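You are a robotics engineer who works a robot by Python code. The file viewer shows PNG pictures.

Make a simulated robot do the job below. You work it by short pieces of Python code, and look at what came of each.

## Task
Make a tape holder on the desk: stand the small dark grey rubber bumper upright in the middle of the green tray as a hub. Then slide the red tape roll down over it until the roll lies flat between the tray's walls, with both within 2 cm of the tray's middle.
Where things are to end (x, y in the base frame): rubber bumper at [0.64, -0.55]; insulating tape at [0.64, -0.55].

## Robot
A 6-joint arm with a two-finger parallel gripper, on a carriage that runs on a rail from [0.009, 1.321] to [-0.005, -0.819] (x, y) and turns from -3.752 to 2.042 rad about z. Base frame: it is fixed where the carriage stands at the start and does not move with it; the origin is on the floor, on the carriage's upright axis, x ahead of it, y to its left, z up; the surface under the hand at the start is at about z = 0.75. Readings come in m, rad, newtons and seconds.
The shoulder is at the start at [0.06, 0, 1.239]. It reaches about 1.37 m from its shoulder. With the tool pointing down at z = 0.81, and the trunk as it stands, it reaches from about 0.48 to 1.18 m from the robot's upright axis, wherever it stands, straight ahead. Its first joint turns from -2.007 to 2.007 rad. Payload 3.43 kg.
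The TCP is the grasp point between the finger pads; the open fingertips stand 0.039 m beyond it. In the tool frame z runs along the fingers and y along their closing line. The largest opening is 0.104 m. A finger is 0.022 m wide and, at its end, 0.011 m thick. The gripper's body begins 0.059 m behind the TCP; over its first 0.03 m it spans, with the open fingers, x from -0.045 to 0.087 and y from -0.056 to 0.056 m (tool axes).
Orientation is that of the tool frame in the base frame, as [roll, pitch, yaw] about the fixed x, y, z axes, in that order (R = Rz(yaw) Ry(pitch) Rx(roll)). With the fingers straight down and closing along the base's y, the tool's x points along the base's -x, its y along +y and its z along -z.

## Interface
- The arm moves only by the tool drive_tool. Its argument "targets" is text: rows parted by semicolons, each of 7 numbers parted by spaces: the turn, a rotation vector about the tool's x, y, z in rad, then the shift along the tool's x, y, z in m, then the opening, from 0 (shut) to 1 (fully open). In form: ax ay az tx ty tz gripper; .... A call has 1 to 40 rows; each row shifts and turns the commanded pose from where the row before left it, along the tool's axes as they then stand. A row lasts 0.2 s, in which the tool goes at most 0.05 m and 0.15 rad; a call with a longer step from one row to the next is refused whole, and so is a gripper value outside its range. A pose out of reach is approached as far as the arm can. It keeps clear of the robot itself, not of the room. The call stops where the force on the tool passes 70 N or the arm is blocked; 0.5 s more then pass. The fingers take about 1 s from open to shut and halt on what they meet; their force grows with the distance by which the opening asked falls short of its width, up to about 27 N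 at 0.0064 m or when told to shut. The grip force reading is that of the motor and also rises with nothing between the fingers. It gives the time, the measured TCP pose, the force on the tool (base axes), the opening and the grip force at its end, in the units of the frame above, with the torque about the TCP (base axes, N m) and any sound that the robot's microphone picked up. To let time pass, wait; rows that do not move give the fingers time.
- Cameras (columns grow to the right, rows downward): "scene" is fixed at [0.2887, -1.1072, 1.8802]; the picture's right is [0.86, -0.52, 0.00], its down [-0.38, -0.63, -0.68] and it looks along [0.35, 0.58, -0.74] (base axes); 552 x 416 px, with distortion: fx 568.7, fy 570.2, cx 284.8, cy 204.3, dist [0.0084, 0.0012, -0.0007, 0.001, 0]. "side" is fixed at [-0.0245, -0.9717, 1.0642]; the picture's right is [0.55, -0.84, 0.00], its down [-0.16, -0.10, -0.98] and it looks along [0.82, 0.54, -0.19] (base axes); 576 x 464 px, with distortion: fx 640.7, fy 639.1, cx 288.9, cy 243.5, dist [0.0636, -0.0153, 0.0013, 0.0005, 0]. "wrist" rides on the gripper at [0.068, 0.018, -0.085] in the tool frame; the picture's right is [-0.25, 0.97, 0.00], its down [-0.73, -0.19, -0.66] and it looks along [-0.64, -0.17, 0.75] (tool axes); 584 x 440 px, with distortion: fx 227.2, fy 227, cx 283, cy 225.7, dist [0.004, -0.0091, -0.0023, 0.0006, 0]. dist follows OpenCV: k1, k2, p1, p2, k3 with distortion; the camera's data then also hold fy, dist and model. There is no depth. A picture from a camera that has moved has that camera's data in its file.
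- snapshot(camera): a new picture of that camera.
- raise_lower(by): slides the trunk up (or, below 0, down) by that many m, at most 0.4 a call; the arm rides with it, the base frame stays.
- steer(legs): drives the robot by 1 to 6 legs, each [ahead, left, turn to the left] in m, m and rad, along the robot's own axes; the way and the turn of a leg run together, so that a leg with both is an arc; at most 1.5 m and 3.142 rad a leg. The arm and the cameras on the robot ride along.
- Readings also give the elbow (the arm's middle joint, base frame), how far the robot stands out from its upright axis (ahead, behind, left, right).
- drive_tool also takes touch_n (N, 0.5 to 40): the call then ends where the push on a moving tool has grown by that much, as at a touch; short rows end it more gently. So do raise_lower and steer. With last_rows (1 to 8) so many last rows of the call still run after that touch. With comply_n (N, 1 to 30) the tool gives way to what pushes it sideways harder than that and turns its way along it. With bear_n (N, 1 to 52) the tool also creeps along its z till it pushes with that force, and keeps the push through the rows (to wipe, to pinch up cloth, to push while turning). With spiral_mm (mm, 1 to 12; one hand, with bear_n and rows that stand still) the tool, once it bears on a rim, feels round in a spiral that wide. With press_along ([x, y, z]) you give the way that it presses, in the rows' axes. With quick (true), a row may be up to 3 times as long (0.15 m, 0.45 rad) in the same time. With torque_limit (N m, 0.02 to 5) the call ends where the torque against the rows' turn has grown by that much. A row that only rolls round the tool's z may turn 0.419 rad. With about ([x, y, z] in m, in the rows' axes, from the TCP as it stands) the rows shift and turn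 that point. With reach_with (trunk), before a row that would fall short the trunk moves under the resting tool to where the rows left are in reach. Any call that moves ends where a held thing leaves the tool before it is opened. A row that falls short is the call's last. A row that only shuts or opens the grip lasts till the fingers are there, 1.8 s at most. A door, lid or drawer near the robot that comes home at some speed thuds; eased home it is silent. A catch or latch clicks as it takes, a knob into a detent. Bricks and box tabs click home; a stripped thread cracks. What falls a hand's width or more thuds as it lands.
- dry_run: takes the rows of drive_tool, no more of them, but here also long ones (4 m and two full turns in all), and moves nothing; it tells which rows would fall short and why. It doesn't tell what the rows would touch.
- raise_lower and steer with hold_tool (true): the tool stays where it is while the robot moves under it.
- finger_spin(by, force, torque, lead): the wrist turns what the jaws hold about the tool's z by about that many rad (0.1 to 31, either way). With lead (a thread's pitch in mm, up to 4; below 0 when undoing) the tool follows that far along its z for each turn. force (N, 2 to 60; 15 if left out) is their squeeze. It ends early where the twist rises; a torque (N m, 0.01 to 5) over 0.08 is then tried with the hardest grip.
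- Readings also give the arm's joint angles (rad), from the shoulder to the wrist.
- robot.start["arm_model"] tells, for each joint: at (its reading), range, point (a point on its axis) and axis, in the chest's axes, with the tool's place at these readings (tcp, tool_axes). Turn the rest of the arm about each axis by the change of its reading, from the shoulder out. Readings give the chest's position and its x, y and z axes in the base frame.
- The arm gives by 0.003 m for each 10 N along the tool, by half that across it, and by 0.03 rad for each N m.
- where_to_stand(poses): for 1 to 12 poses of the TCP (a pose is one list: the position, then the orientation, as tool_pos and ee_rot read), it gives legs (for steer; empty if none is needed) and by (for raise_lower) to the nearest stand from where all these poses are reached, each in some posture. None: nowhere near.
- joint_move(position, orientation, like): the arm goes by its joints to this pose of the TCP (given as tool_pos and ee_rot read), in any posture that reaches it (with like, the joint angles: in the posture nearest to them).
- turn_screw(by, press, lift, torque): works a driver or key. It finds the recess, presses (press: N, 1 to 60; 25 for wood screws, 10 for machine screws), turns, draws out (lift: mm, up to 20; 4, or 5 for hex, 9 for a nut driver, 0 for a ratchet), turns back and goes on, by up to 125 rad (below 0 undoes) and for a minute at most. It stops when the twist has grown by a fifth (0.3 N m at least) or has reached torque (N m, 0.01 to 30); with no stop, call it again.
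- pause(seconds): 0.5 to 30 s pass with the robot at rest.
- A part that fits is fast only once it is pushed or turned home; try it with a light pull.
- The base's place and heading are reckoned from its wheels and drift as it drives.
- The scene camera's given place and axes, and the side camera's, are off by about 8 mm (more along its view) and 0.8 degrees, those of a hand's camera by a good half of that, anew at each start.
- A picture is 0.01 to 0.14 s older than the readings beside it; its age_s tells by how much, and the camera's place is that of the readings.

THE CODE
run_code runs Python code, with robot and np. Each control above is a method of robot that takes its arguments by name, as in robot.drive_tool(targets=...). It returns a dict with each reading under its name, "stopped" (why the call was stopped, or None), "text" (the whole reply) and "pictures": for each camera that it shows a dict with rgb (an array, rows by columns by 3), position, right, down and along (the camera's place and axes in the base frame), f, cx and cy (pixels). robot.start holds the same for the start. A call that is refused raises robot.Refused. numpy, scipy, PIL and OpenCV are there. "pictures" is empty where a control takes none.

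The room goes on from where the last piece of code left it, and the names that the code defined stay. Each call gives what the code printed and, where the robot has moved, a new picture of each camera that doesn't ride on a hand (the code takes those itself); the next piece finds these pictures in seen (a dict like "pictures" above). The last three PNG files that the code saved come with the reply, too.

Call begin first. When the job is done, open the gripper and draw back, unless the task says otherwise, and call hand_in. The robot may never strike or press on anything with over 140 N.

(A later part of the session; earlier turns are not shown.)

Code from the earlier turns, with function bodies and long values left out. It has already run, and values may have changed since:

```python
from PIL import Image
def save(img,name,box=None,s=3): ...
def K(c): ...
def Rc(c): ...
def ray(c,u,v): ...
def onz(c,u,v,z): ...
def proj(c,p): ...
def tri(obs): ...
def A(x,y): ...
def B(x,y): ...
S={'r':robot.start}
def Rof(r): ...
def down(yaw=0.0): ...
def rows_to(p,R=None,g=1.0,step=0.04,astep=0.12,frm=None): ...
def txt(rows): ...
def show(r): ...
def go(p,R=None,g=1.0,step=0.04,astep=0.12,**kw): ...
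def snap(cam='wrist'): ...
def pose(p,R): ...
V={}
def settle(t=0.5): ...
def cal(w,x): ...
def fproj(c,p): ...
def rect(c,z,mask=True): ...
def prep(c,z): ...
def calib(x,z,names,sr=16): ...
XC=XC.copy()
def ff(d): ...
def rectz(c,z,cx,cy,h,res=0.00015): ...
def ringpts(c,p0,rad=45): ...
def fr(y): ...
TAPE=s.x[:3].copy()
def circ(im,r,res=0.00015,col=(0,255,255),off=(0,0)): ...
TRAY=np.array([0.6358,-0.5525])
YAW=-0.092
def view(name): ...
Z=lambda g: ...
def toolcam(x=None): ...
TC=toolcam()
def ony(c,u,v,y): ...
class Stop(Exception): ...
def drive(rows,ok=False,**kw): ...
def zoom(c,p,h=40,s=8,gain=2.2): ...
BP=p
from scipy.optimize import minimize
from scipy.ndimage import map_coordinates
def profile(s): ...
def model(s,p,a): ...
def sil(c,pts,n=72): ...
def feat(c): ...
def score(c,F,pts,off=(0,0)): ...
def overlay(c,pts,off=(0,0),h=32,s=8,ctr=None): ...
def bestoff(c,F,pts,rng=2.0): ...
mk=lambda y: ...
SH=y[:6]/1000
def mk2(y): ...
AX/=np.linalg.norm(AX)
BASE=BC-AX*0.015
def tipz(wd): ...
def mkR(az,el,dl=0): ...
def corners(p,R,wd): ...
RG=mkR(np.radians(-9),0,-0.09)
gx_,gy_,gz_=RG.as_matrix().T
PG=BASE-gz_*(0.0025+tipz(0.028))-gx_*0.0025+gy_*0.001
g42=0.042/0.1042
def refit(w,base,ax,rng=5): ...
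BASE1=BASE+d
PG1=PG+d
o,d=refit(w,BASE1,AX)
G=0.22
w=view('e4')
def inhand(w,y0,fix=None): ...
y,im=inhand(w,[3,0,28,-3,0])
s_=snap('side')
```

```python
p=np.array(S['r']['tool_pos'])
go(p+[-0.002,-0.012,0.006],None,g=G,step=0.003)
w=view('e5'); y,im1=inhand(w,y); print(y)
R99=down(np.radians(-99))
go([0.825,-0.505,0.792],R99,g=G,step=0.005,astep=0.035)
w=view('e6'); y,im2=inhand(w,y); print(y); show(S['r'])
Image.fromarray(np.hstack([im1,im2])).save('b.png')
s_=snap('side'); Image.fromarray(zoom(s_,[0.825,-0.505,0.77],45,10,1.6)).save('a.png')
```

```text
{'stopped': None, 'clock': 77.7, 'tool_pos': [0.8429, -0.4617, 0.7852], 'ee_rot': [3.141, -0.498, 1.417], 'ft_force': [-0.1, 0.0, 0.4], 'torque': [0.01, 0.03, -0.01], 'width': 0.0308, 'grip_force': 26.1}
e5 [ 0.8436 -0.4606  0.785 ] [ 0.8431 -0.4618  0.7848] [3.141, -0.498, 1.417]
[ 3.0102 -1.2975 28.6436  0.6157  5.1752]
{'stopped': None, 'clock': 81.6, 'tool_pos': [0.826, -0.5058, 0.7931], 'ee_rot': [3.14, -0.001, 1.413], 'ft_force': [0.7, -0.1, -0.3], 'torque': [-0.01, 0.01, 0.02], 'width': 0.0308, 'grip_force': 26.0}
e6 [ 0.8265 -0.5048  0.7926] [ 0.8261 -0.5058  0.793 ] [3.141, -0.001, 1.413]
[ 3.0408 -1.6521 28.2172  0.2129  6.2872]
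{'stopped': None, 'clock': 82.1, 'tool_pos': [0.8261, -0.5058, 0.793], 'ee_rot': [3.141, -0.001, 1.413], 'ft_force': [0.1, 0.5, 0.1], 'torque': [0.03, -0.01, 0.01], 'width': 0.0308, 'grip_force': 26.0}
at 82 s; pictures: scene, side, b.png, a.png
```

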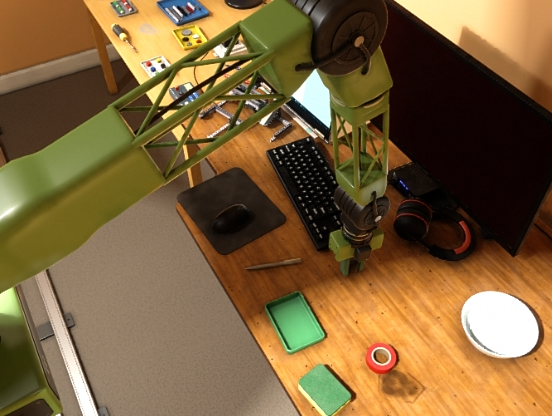

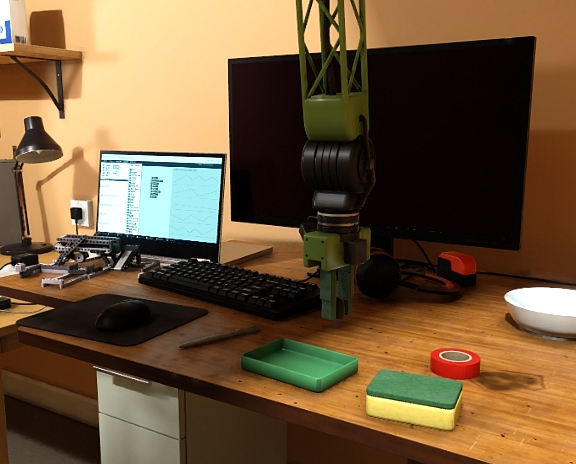

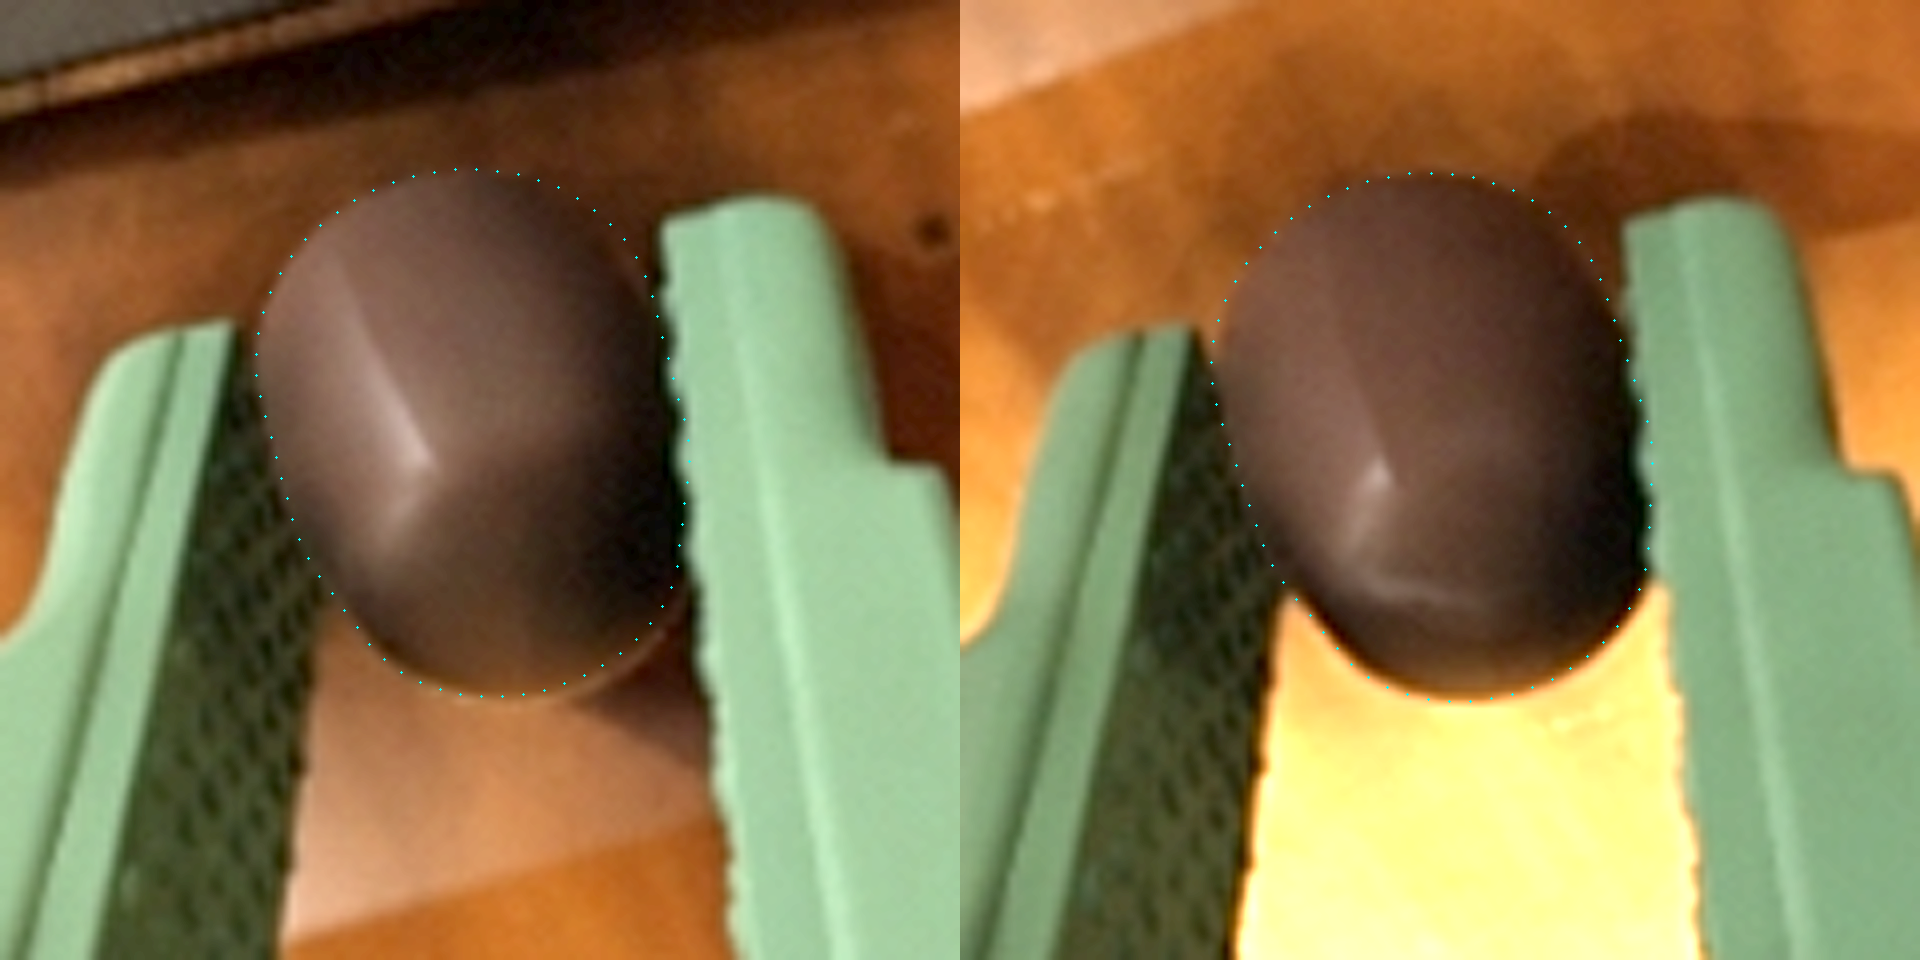

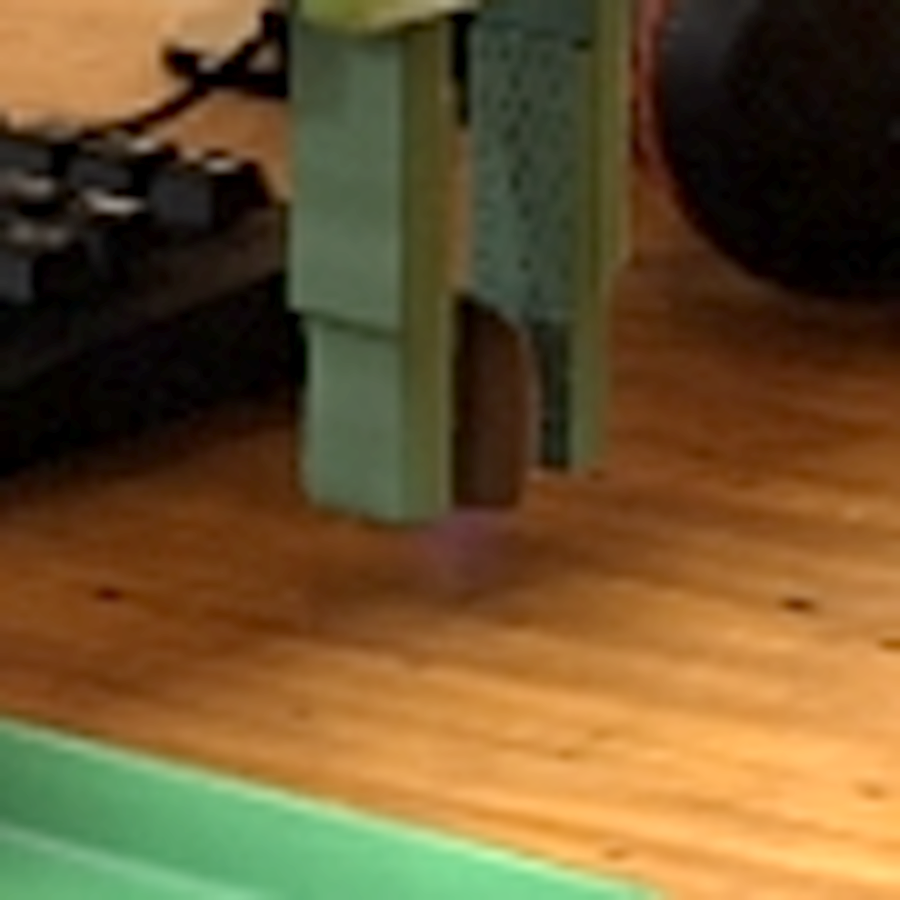

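```python
R95=down(np.radians(-95.3))
TP=np.r_[TRAY,0]-R95.apply([0.003,-0.0019,0]); print(TP)
go([0.735,TP[1],0.789],R95,g=G,step=0.005)
w=view('e7'); y,im1=inhand(w,y); print(y)
go([0.735,TP[1],0.811],R95,g=G,step=0.004)
go([TP[0],TP[1],0.811],R95,g=G,step=0.005)
go([TP[0],TP[1],0.794],R95,g=G,step=0.004,touch_n=3)
w=view('e8'); y,im2=inhand(w,y); print(y); show(S['r'])
Image.fromarray(np.hstack([im1,im2])).save('b.png')
Image.fromarray(circ(rectz(cal(w,XC),0.770,*TRAY,0.08),0.014)).save('a.png')
```

```text
[ 0.6374 -0.5557  0.    ]
{'stopped': None, 'clock': 86.6, 'tool_pos': [0.736, -0.5556, 0.7893], 'ee_rot': [3.141, -0.003, 1.479], 'ft_force': [-0.2, 0.0, -0.1], 'torque': [-0.01, -0.02, 0.0], 'width': 0.0308, 'grip_force': 25.5}
e7 [ 0.7354 -0.5534  0.7888] [ 0.7361 -0.5555  0.7892] [-3.14, -0.001, 1.479]
[ 2.5431 -1.6024 29.8117 -1.6209  5.7916]
{'stopped': None, 'clock': 88.6, 'tool_pos': [0.7336, -0.5557, 0.811], 'ee_rot': [-3.141, -0.004, 1.476], 'ft_force': [-0.7, 0.2, 0.4], 'torque': [0.02, 0.01, -0.03], 'width': 0.0308, 'grip_force': 26.2}
{'stopped': None, 'clock': 93.1, 'tool_pos': [0.6362, -0.5539, 0.8089], 'ee_rot': [-3.141, -0.004, 1.478], 'ft_force': [0.1, -0.9, -0.4], 'torque': [-0.03, -0.01, -0.03], 'width': 0.0308, 'grip_force': 25.7}
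{'stopped': None, 'clock': 94.4, 'tool_pos': [0.6376, -0.5552, 0.7945], 'ee_rot': [3.139, 0.006, 1.479], 'ft_force': [0.0, 0.0, -0.4], 'torque': [0.0, -0.02, -0.03], 'width': 0.0308, 'grip_force': 25.5}
e8 [ 0.6381 -0.5551  0.7952] [ 0.6376 -0.5551  0.7945] [3.14, 0.008, 1.478]
[ 2.3571 -1.6321 30.1052 -1.1927  5.9331]
{'stopped': None, 'clock': 94.9, 'tool_pos': [0.6376, -0.5551, 0.7945], 'ee_rot': [3.14, 0.008, 1.478], 'ft_force': [-0.1, 0.0, -0.2], 'torque': [-0.03, 0.03, -0.02], 'width': 0.0308, 'grip_force': 26.3}
at 95 s; pictures: scene, side, b.png, a.png
```

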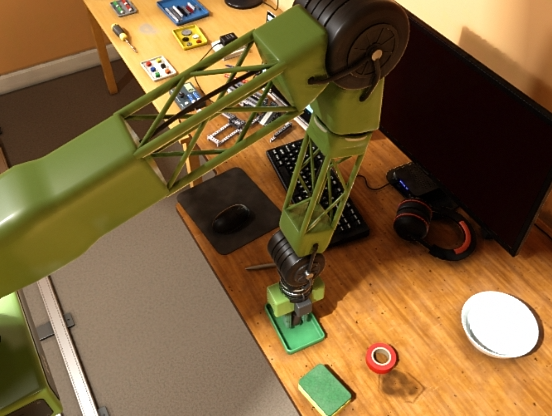

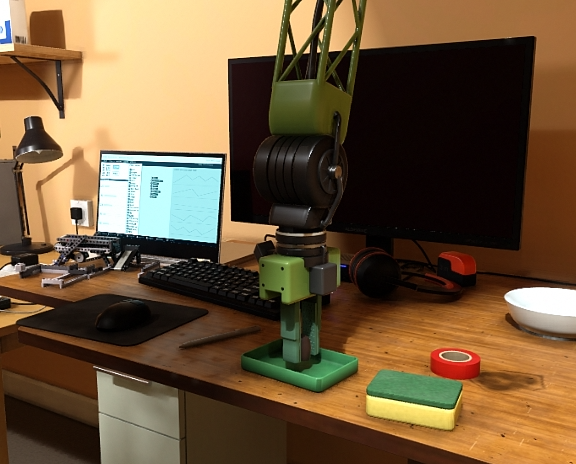

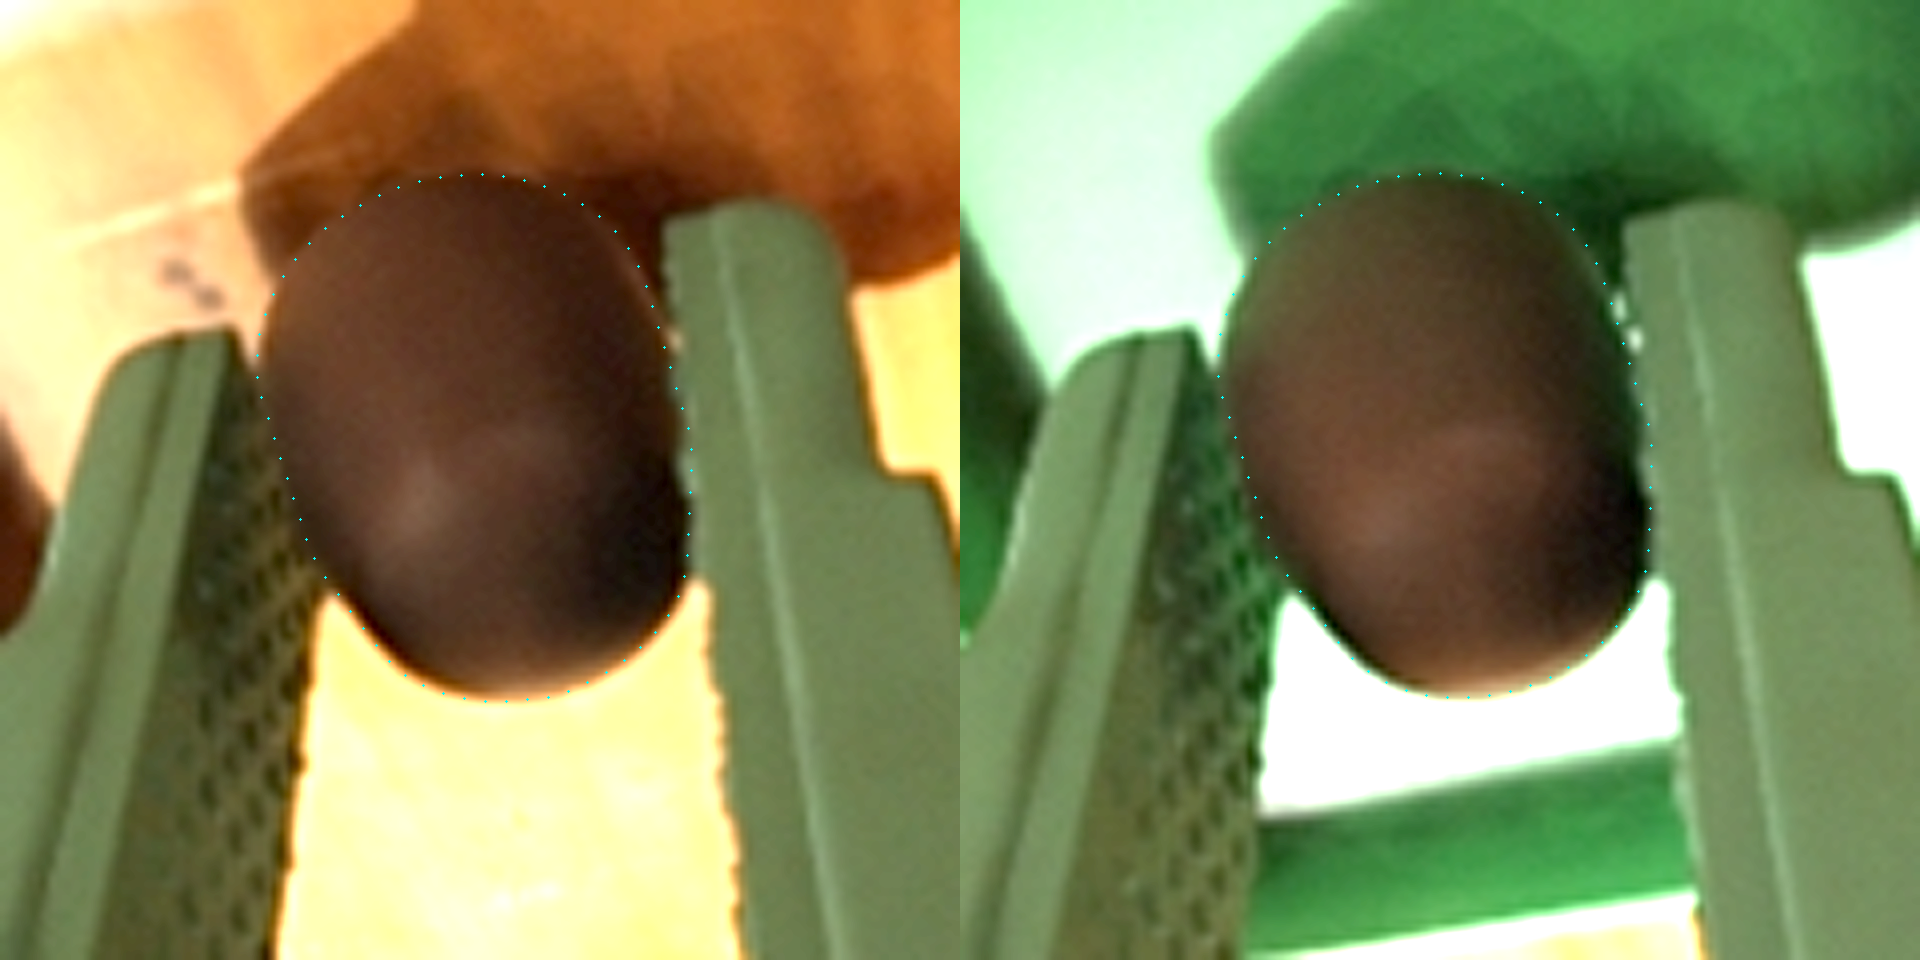

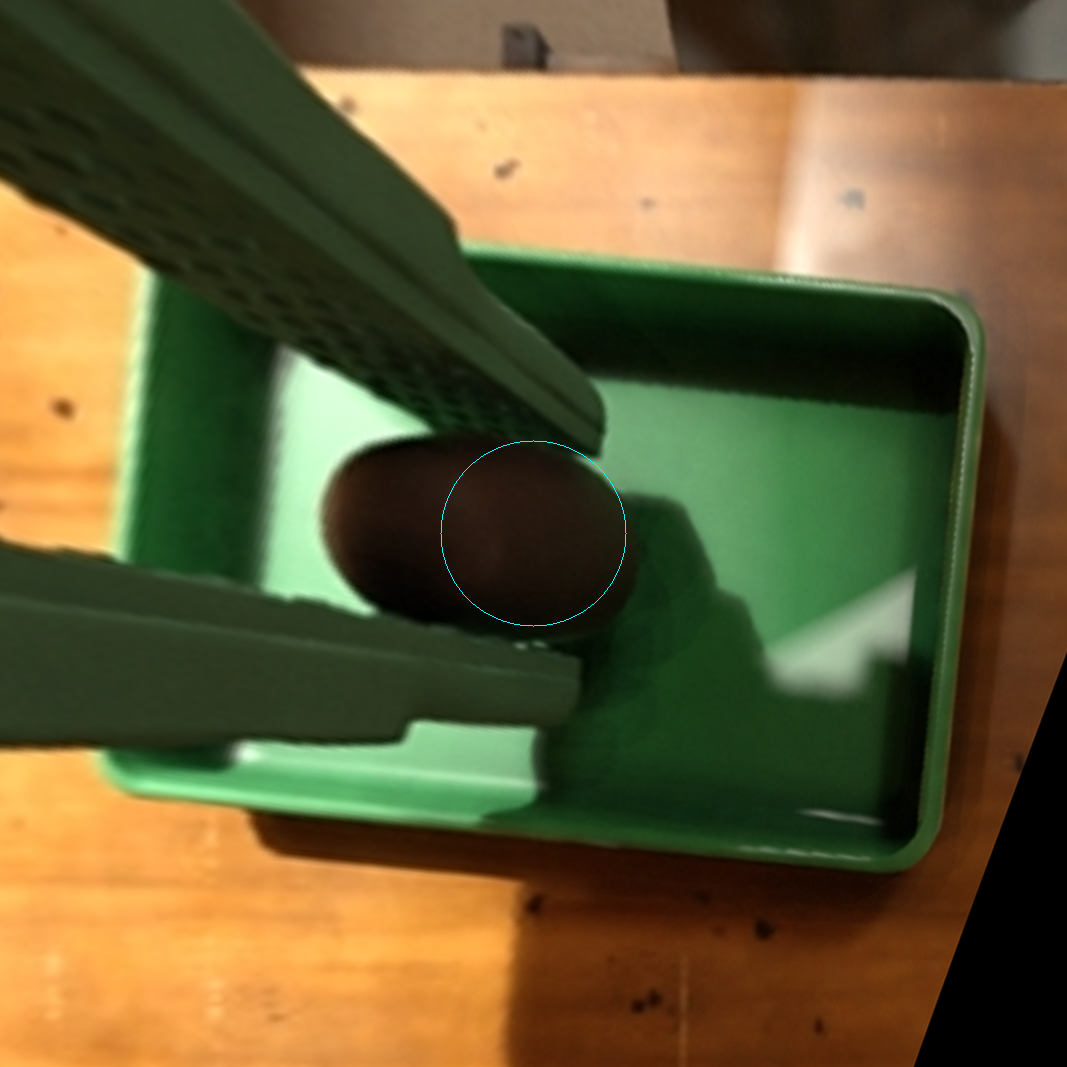

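```python
r=drive([[0,0,0,0,0,0.002,G]]*3+[[0,0,0,0,0,0.001,G]]*12,touch_n=2.5,ok=True)
r=settle(); show(r)
w=view('e9'); y,im2=inhand(w,y); print(y)
Image.fromarray(im2).save('b.png')
s_=snap('side'); Image.fromarray(zoom(s_,[*TRAY,0.77],65,7,1.3)).save('a.png')
```

```text
{'stopped': "stopped in row 10: the force on the tool changed by as much as was asked; the commanded pose now lies on the row's line, as far along as the tool got", 'clock': 97.4, 'tool_pos': [0.638, -0.556, 0.7841], 'ee_rot': [3.14, 0.008, 1.478], 'ft_force': [0.1, 0.7, 0.6], 'torque': [0.04, -0.01, 0.02], 'width': 0.0308, 'grip_force': 26.0}
{'stopped': None, 'clock': 97.9, 'tool_pos': [0.6382, -0.5577, 0.785], 'ee_rot': [3.14, 0.008, 1.478], 'ft_force': [0.3, 0.5, -0.1], 'torque': [-0.02, -0.04, 0.01], 'width': 0.0308, 'grip_force': 25.4}
e9 [ 0.6383 -0.5557  0.7853] [ 0.6372 -0.5571  0.7836] [3.139, 0.004, 1.479]
[ 2.5225 -1.8866 30.6612 -2.5291  5.9334]
at 98 s; pictures: scene, side, b.png, a.png
```

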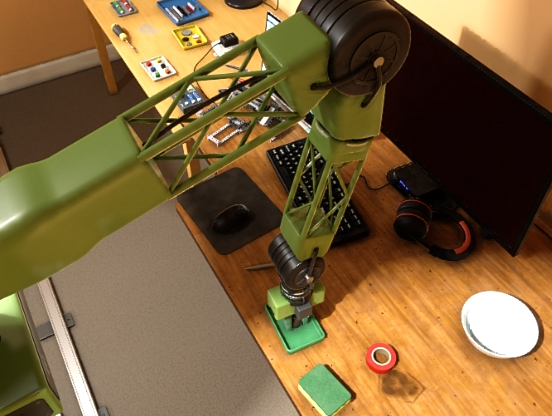

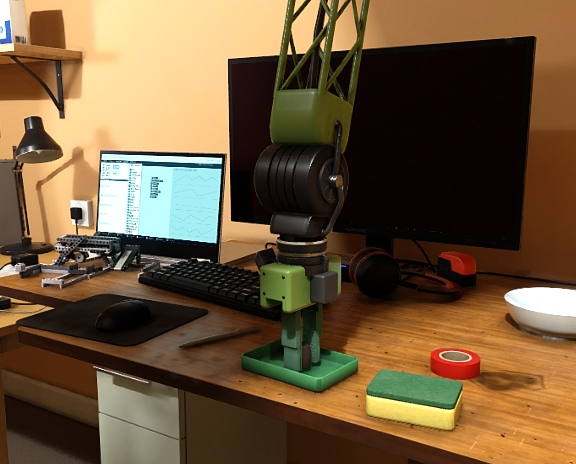

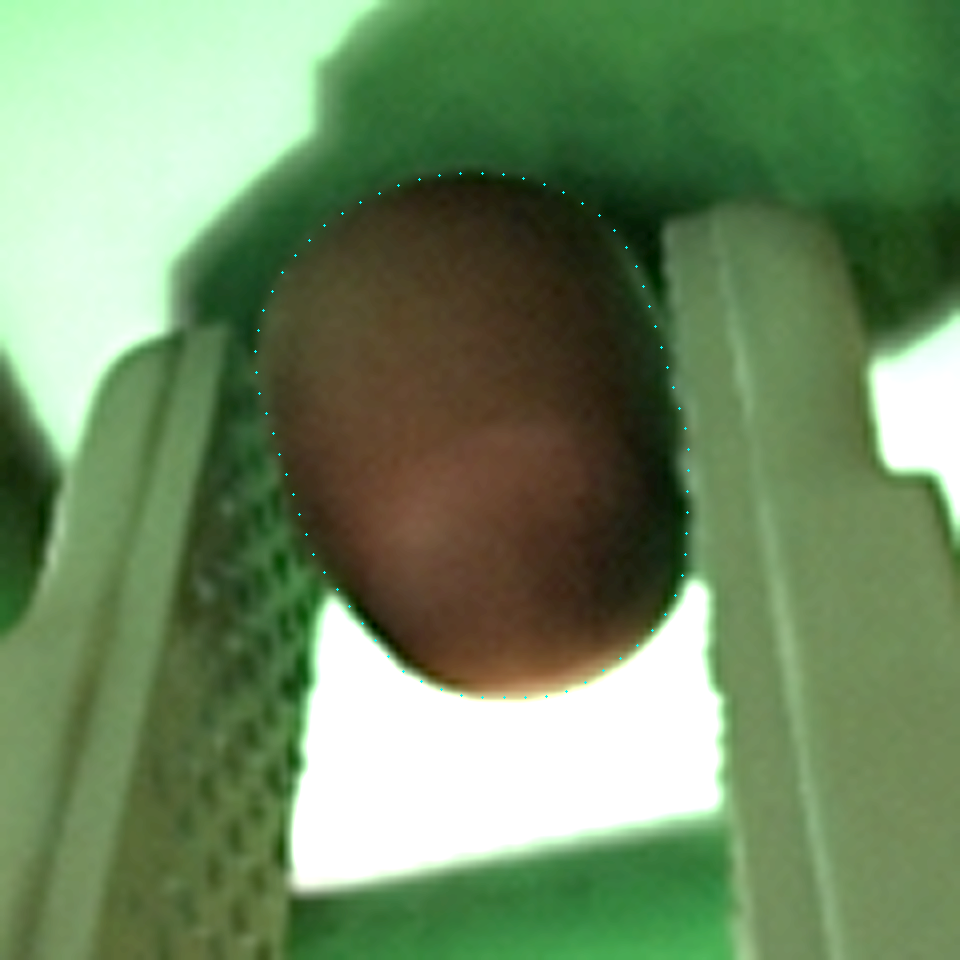

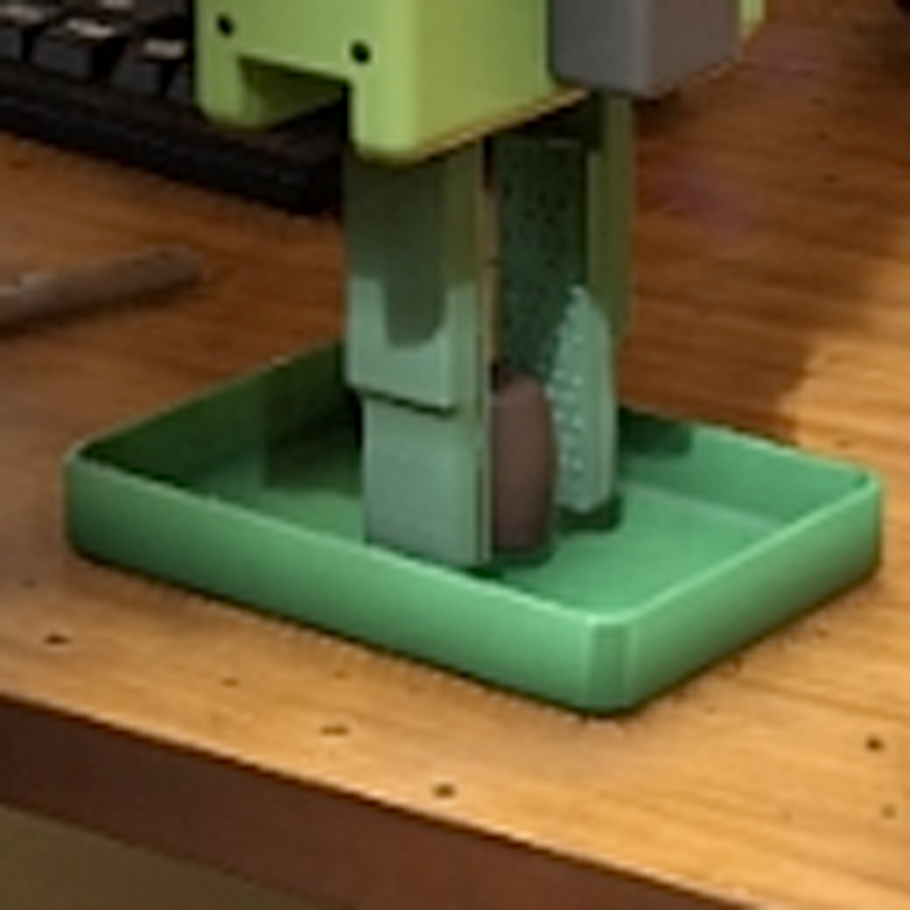

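```python
r=drive([[0,0,0,0,0,0.0005,G]]*6,touch_n=3.5,ok=True)
if r['stopped']:
    drive([Z(0.25),Z(0.28),Z(0.31),Z(0.34),Z(0.37),Z(0.40),Z(0.40)],ok=True)
w=view('e10'); y,im2=inhand(w,[3,-1.5,32,0,0]); print(y); show(S['r'])
Image.fromarray(im2).save('b.png')
s_=snap('side'); Image.fromarray(zoom(s_,[*TRAY,0.77],65,7,1.3)).save('a.png')
```

```text
{'stopped': "stopped in row 3: the force on the tool changed by as much as was asked; the commanded pose now lies on the row's line, as far along as the tool got", 'clock': 99.6, 'tool_pos': [0.6372, -0.5571, 0.7836], 'ee_rot': [3.139, 0.007, 1.479], 'ft_force': [0.0, 0.2, -0.2], 'torque': [-0.02, -0.01, -0.05], 'width': 0.0308, 'grip_force': 26.1}
{'stopped': None, 'clock': 101.5, 'tool_pos': [0.6371, -0.5571, 0.7837], 'ee_rot': [3.139, 0.007, 1.479], 'ft_force': [0.3, -0.2, 0.7], 'torque': [-0.02, 0.0, 0.03], 'width': 0.0418, 'grip_force': 0.0}
e10 [ 0.6383 -0.5558  0.7854] [ 0.6372 -0.5571  0.7837] [3.139, 0.007, 1.479]
[ 3.3593  0.1797 29.6229  1.8309  0.7263]
{'stopped': None, 'clock': 102.0, 'tool_pos': [0.6372, -0.5571, 0.7837], 'ee_rot': [3.139, 0.007, 1.479], 'ft_force': [-0.6, 0.4, 0.6], 'torque': [0.02, 0.02, -0.01], 'width': 0.0418, 'grip_force': 0.0}
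at 102 s; pictures: scene, side, b.png, a.png
```

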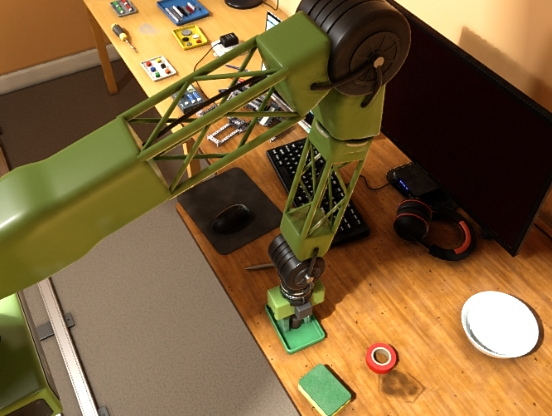

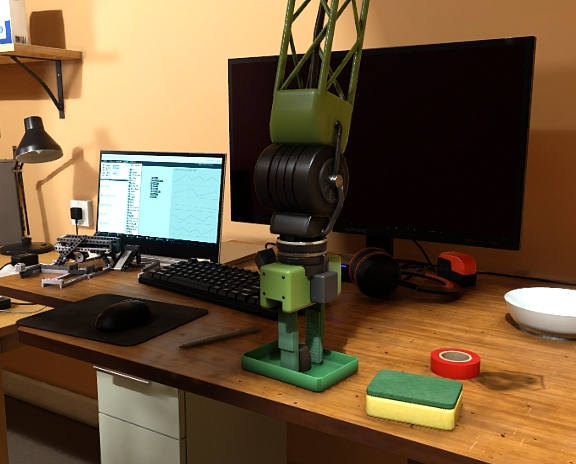

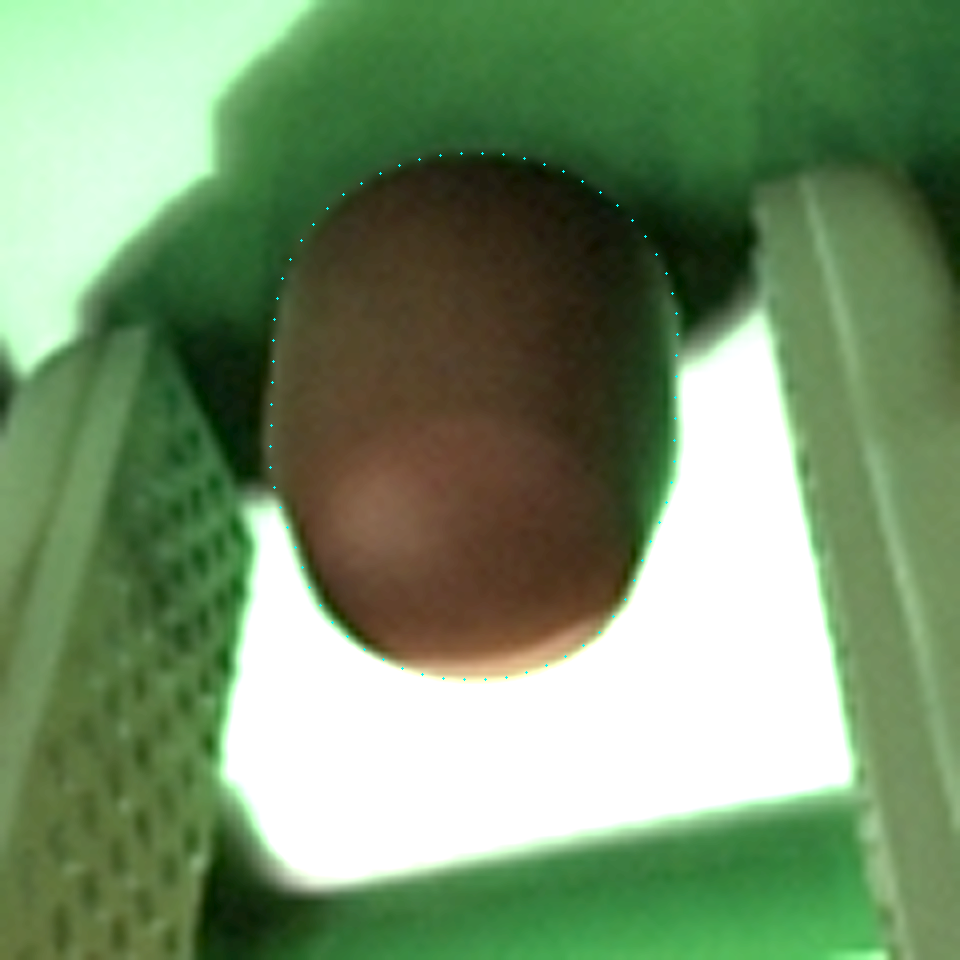

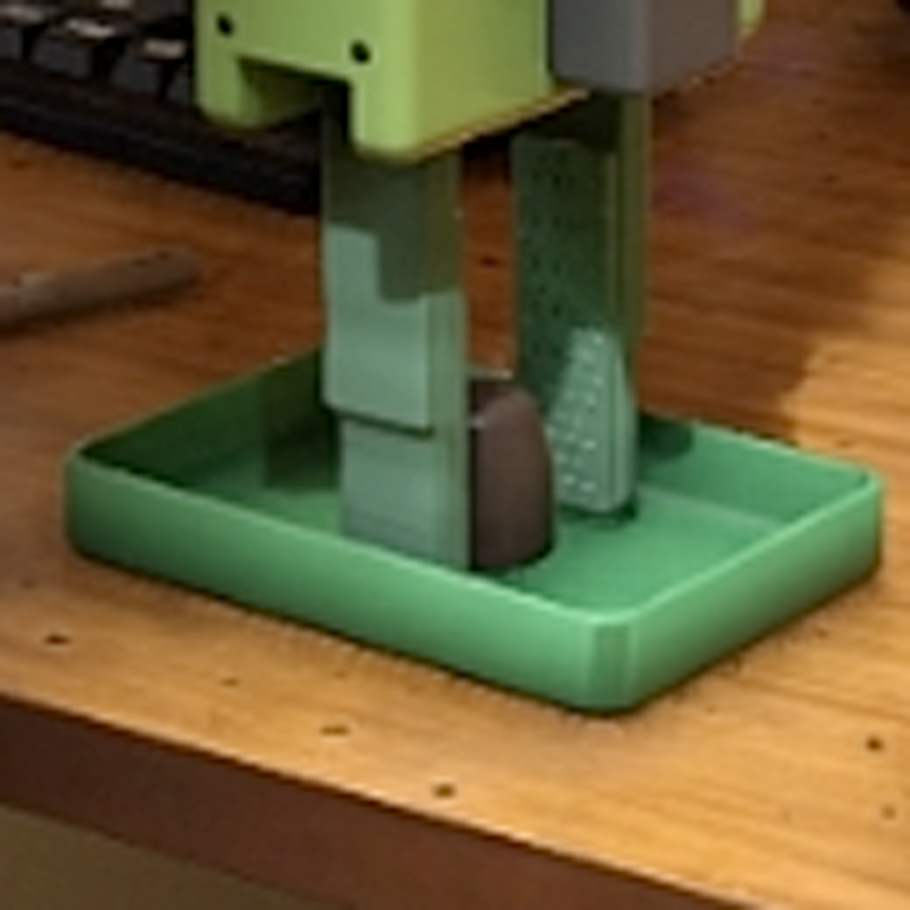

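```python
drive([[0,0,0,0,0,-0.004,0.40]]*8+[[0,0,0,0,0,-0.012,0.40]]*4)
view('f0')
go([*TRAY,0.865],down(-0.9),g=0.8); view('f1')
go([*TRAY,0.865],down(YAW),g=0.8); view('f2')
go([*TRAY,0.835],down(YAW),g=0.8,step=0.008); view('f3')
ZF=0.7525
def fitxy(w,p0,z=ZF):
    c=cal(w,XC); F=feat(c); g=np.arange(-0.004,0.0041,0.0004)
    s,p=max((score(c,F,model(SH,np.array([p0[0]+a,p0[1]+b,z]),[0,0,1])),(p0[0]+a,p0[1]+b)) for a in g for b in g)
    return np.array(p),overlay(c,model(SH,np.array([*p,z]),[0,0,1]),h=36,s=6)
ims=[];ps=[]
for k in('f0','f1','f2','f3'):
    p,im=fitxy(V[k],[0.637,-0.553]); ims.append(im); ps.append(p); print(k,p)
HUB=np.mean(ps,0); print(HUB)
Image.fromarray(np.hstack(ims)).save('b.png')
Image.fromarray(circ(rectz(cal(V['f2'],XC),0.770,*HUB,0.08),0.002)).save('a.png')
```

```text
{'stopped': None, 'clock': 104.9, 'tool_pos': [0.6384, -0.5545, 0.8657], 'ee_rot': [3.138, 0.007, 1.479], 'ft_force': [0.8, -0.5, -0.8], 'torque': [0.0, 0.0, 0.01], 'width': 0.0418, 'grip_force': 0.0}
f0 [ 0.6389 -0.5553  0.8645] [ 0.6382 -0.5546  0.8656] [3.139, 0.007, 1.479]
{'stopped': None, 'clock': 107.3, 'tool_pos': [0.635, -0.5545, 0.864], 'ee_rot': [-3.14, 0.001, 2.249], 'ft_force': [0.1, 0.1, 0.5], 'torque': [0.02, -0.03, -0.03], 'width': 0.0837, 'grip_force': 0.0}
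f1 [ 0.6348 -0.5551  0.8642] [ 0.6351 -0.5544  0.8639] [-3.14, 0.0, 2.248]
{'stopped': None, 'clock': 109.6, 'tool_pos': [0.6379, -0.552, 0.8651], 'ee_rot': [-3.141, 0.003, 3.046], 'ft_force': [-0.5, -0.3, 0.6], 'torque': [-0.03, -0.01, 0.0], 'width': 0.0837, 'grip_force': 0.1}
f2 [ 0.6382 -0.5524  0.8651] [ 0.6379 -0.552   0.865 ] [-3.141, 0.003, 3.044]
{'stopped': None, 'clock': 111.3, 'tool_pos': [0.6338, -0.5522, 0.8351], 'ee_rot': [3.141, -0.001, 3.051], 'ft_force': [0.2, 0.6, -0.2], 'torque': [-0.01, 0.04, -0.03], 'width': 0.0837, 'grip_force': 0.0}
f3 [ 0.6347 -0.5542  0.836 ] [ 0.6339 -0.5521  0.8349] [3.141, -0.001, 3.051]
f0 [ 0.6382 -0.555 ]
f1 [ 0.6382 -0.5554]
f2 [ 0.6406 -0.5546]
f3 [ 0.6394 -0.5554]
[ 0.6391 -0.5551]
at 112 s; pictures: scene, side, b.png, a.png
```

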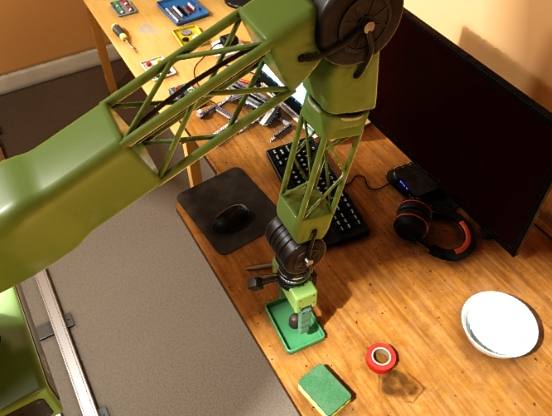

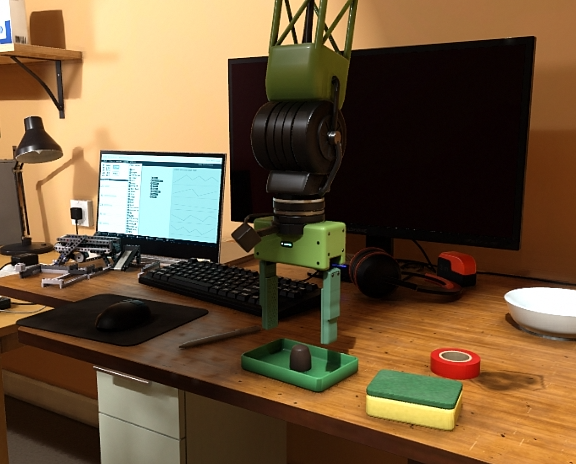

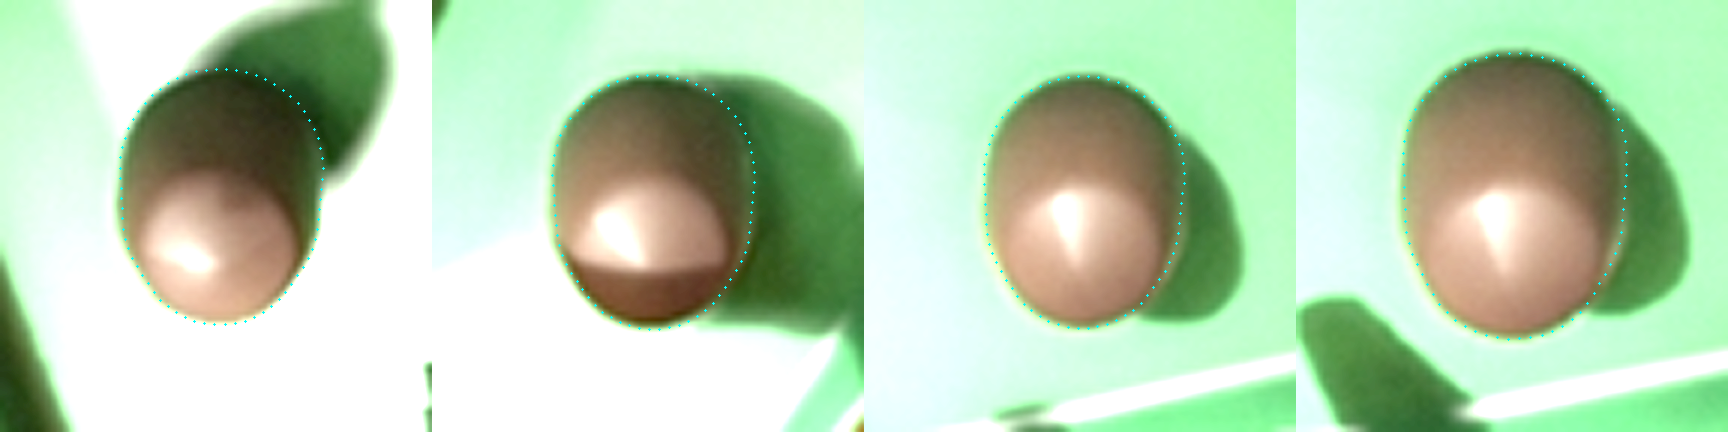

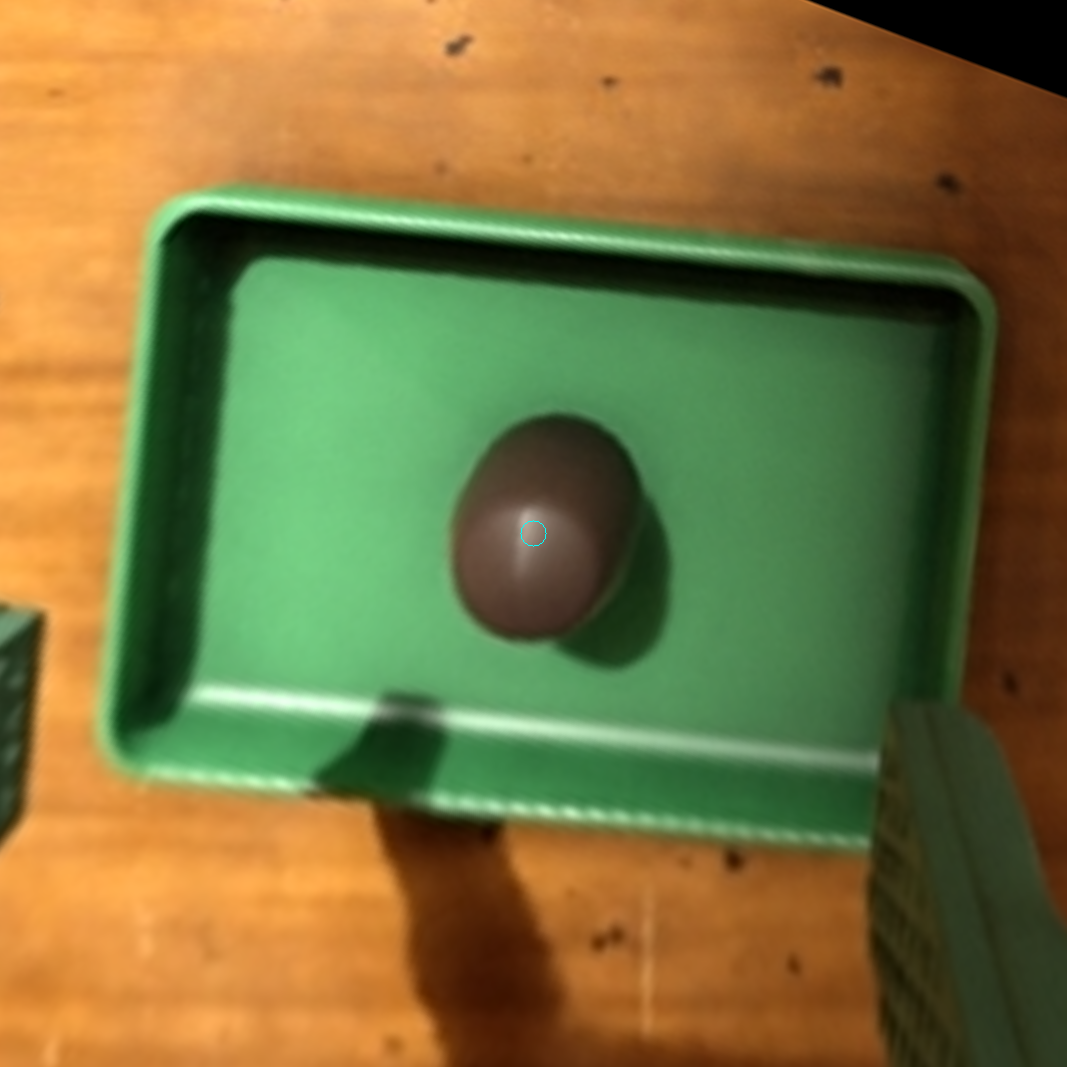

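```python
gT=0.76
go([*HUB,0.87],down(YAW),g=gT,step=0.015)
go([TAPE[0],TAPE[1],0.87],down(YAW),g=gT,step=0.03)
go([TAPE[0],TAPE[1],0.815],down(YAW),g=gT,step=0.012)
w=view('t1')
def ringscore(c,F,p,radii=(0.01675,0.0207,0.031),R=None):
    th=np.linspace(0,2*np.pi,60,endpoint=False); U=np.c_[np.cos(th),np.sin(th),0*th]
    if R is not None: U=R.apply(U)
    s=0
    for r,wt in zip(radii,(1,1,0.5)):
        a=fproj(c,p+U*(r+0.0005)); b=fproj(c,p+U*(r-0.0005))
        d=np.array([map_coordinates(F[...,k],[a[:,1],a[:,0]],order=1)-map_coordinates(F[...,k],[b[:,1],b[:,0]],order=1) for k in range(3)])
        s+=wt*np.mean(np.sqrt(np.linalg.norm(d,axis=0)))
    return s
def fitring(c,p0,freez=False):
    F=feat(c); g=np.arange(-0.004,0.0041,0.001)
    p=max((ringscore(c,F,p0+[a,b,0]),tuple(p0+[a,b,0])) for a in g for b in g)[1]; p=np.array(p)
    n=3 if freez else 2
    f=lambda y:-ringscore(c,F,p+np.r_[y,np.zeros(3-n)]/1000)
    y=minimize(f,np.zeros(n),method='Nelder-Mead',options=dict(initial_simplex=np.vstack([np.zeros(n),np.eye(n)*0.6]))).x
    return p+np.r_[y,np.zeros(3-n)]/1000
c=cal(w,XC); p=fitring(c,TAPE); print(p,fitring(c,TAPE,True),'in tool',w['tR'].inv().apply(p-w['tp']))
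im=rectz(c,TAPE[2],p[0],p[1],0.06).copy()
for r in(0.01675,0.0207,0.031): circ(im,r)
Image.fromarray(im).save('a.png')
```

```text
{'stopped': None, 'clock': 112.9, 'tool_pos': [0.6405, -0.5555, 0.8695], 'ee_rot': [3.141, -0.003, 3.051], 'ft_force': [1.0, -0.1, 0.7], 'torque': [-0.01, -0.01, 0.02], 'width': 0.0785, 'grip_force': 0.2}
{'stopped': None, 'clock': 114.7, 'tool_pos': [0.7483, -0.7187, 0.8708], 'ee_rot': [3.14, -0.003, 3.051], 'ft_force': [0.1, 0.1, -1.1], 'torque': [-0.03, 0.0, -0.02], 'width': 0.0785, 'grip_force': 0.2}
{'stopped': None, 'clock': 116.1, 'tool_pos': [0.7507, -0.7203, 0.814], 'ee_rot': [3.141, -0.003, 3.051], 'ft_force': [-0.5, -0.6, -0.9], 'torque': [0.0, 0.03, -0.01], 'width': 0.0785, 'grip_force': 0.1}
t1 [ 0.7503 -0.7199  0.8154] [ 0.7506 -0.7201  0.8144] [3.141, -0.001, 3.051]
[ 0.7509 -0.7196  0.7684] [ 0.7507 -0.7196  0.7687] in tool [-0.0006  0.0003  0.0471]
at 117 s; pictures: scene, side, a.png
```

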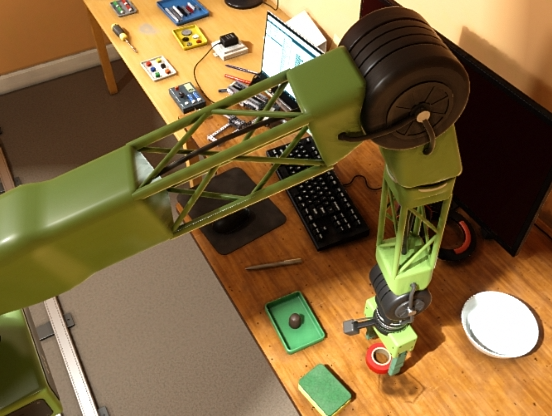

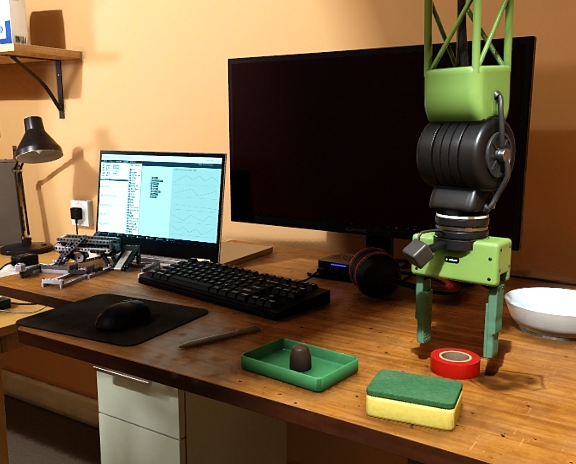

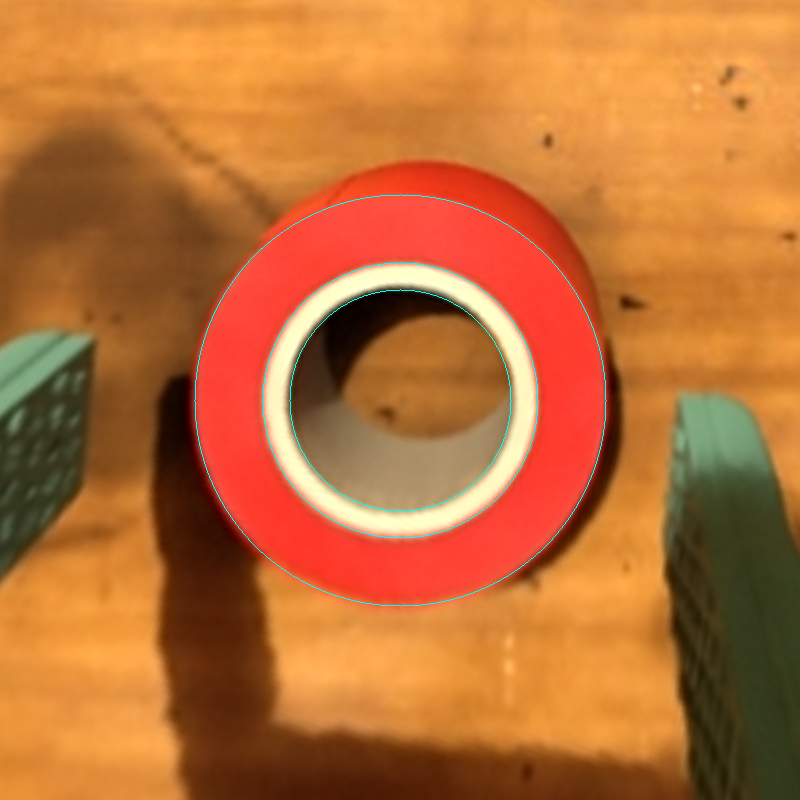

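```python
drive([[0,0,0,-0.0001,0.00005,0.005,gT]]*4+[[0,0,0,0,0,0.002,0.70]]*5,touch_n=3.5,ok=True)
w=view('t2'); c=dict(TC); c['rgb']=w['rgb']; print(fitring(c,np.array([0,0,0.0175]),True))
G=0.53
drive([Z(0.66),Z(0.63),Z(0.60),Z(0.57),Z(0.55),Z(G),Z(G),Z(G)])
w=view('t3'); c=dict(TC); c['rgb']=w['rgb']; TH_=fitring(c,np.array([0,0,0.0175]),True); print(TH_); show(S['r'])
save(w['rgb'],'a.png',(160,90,420,290),4)
s_=snap('side'); Image.fromarray(zoom(s_,TAPE,55,8,1.3)).save('b.png')
```

```text
{'stopped': None, 'clock': 118.9, 'tool_pos': [0.7519, -0.7202, 0.785], 'ee_rot': [-3.139, 0.004, 3.042], 'ft_force': [0.6, -0.8, 0.4], 'torque': [-0.03, 0.02, 0.0], 'width': 0.0724, 'grip_force': 0.0}
t2 [ 0.7518 -0.7215  0.7846] [ 0.752  -0.7202  0.7851] [-3.139, 0.004, 3.042]
[0.0016 0.0002 0.0166]
{'stopped': None, 'clock': 121.1, 'tool_pos': [0.752, -0.7202, 0.785], 'ee_rot': [-3.139, 0.004, 3.042], 'ft_force': [-0.7, 0.3, 1.5], 'torque': [0.01, -0.04, 0.0], 'width': 0.0602, 'grip_force': 17.3}
t3 [ 0.7517 -0.7215  0.7845] [ 0.752  -0.7202  0.785 ] [-3.139, 0.004, 3.042]
[0.0016 0.0001 0.0167]
{'stopped': None, 'clock': 121.7, 'tool_pos': [0.752, -0.7202, 0.785], 'ee_rot': [-3.139, 0.004, 3.042], 'ft_force': [0.1, 0.4, -0.6], 'torque': [0.02, -0.01, 0.0], 'width': 0.0602, 'grip_force': 17.8}
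at 122 s; pictures: scene, side, a.png, b.png
```

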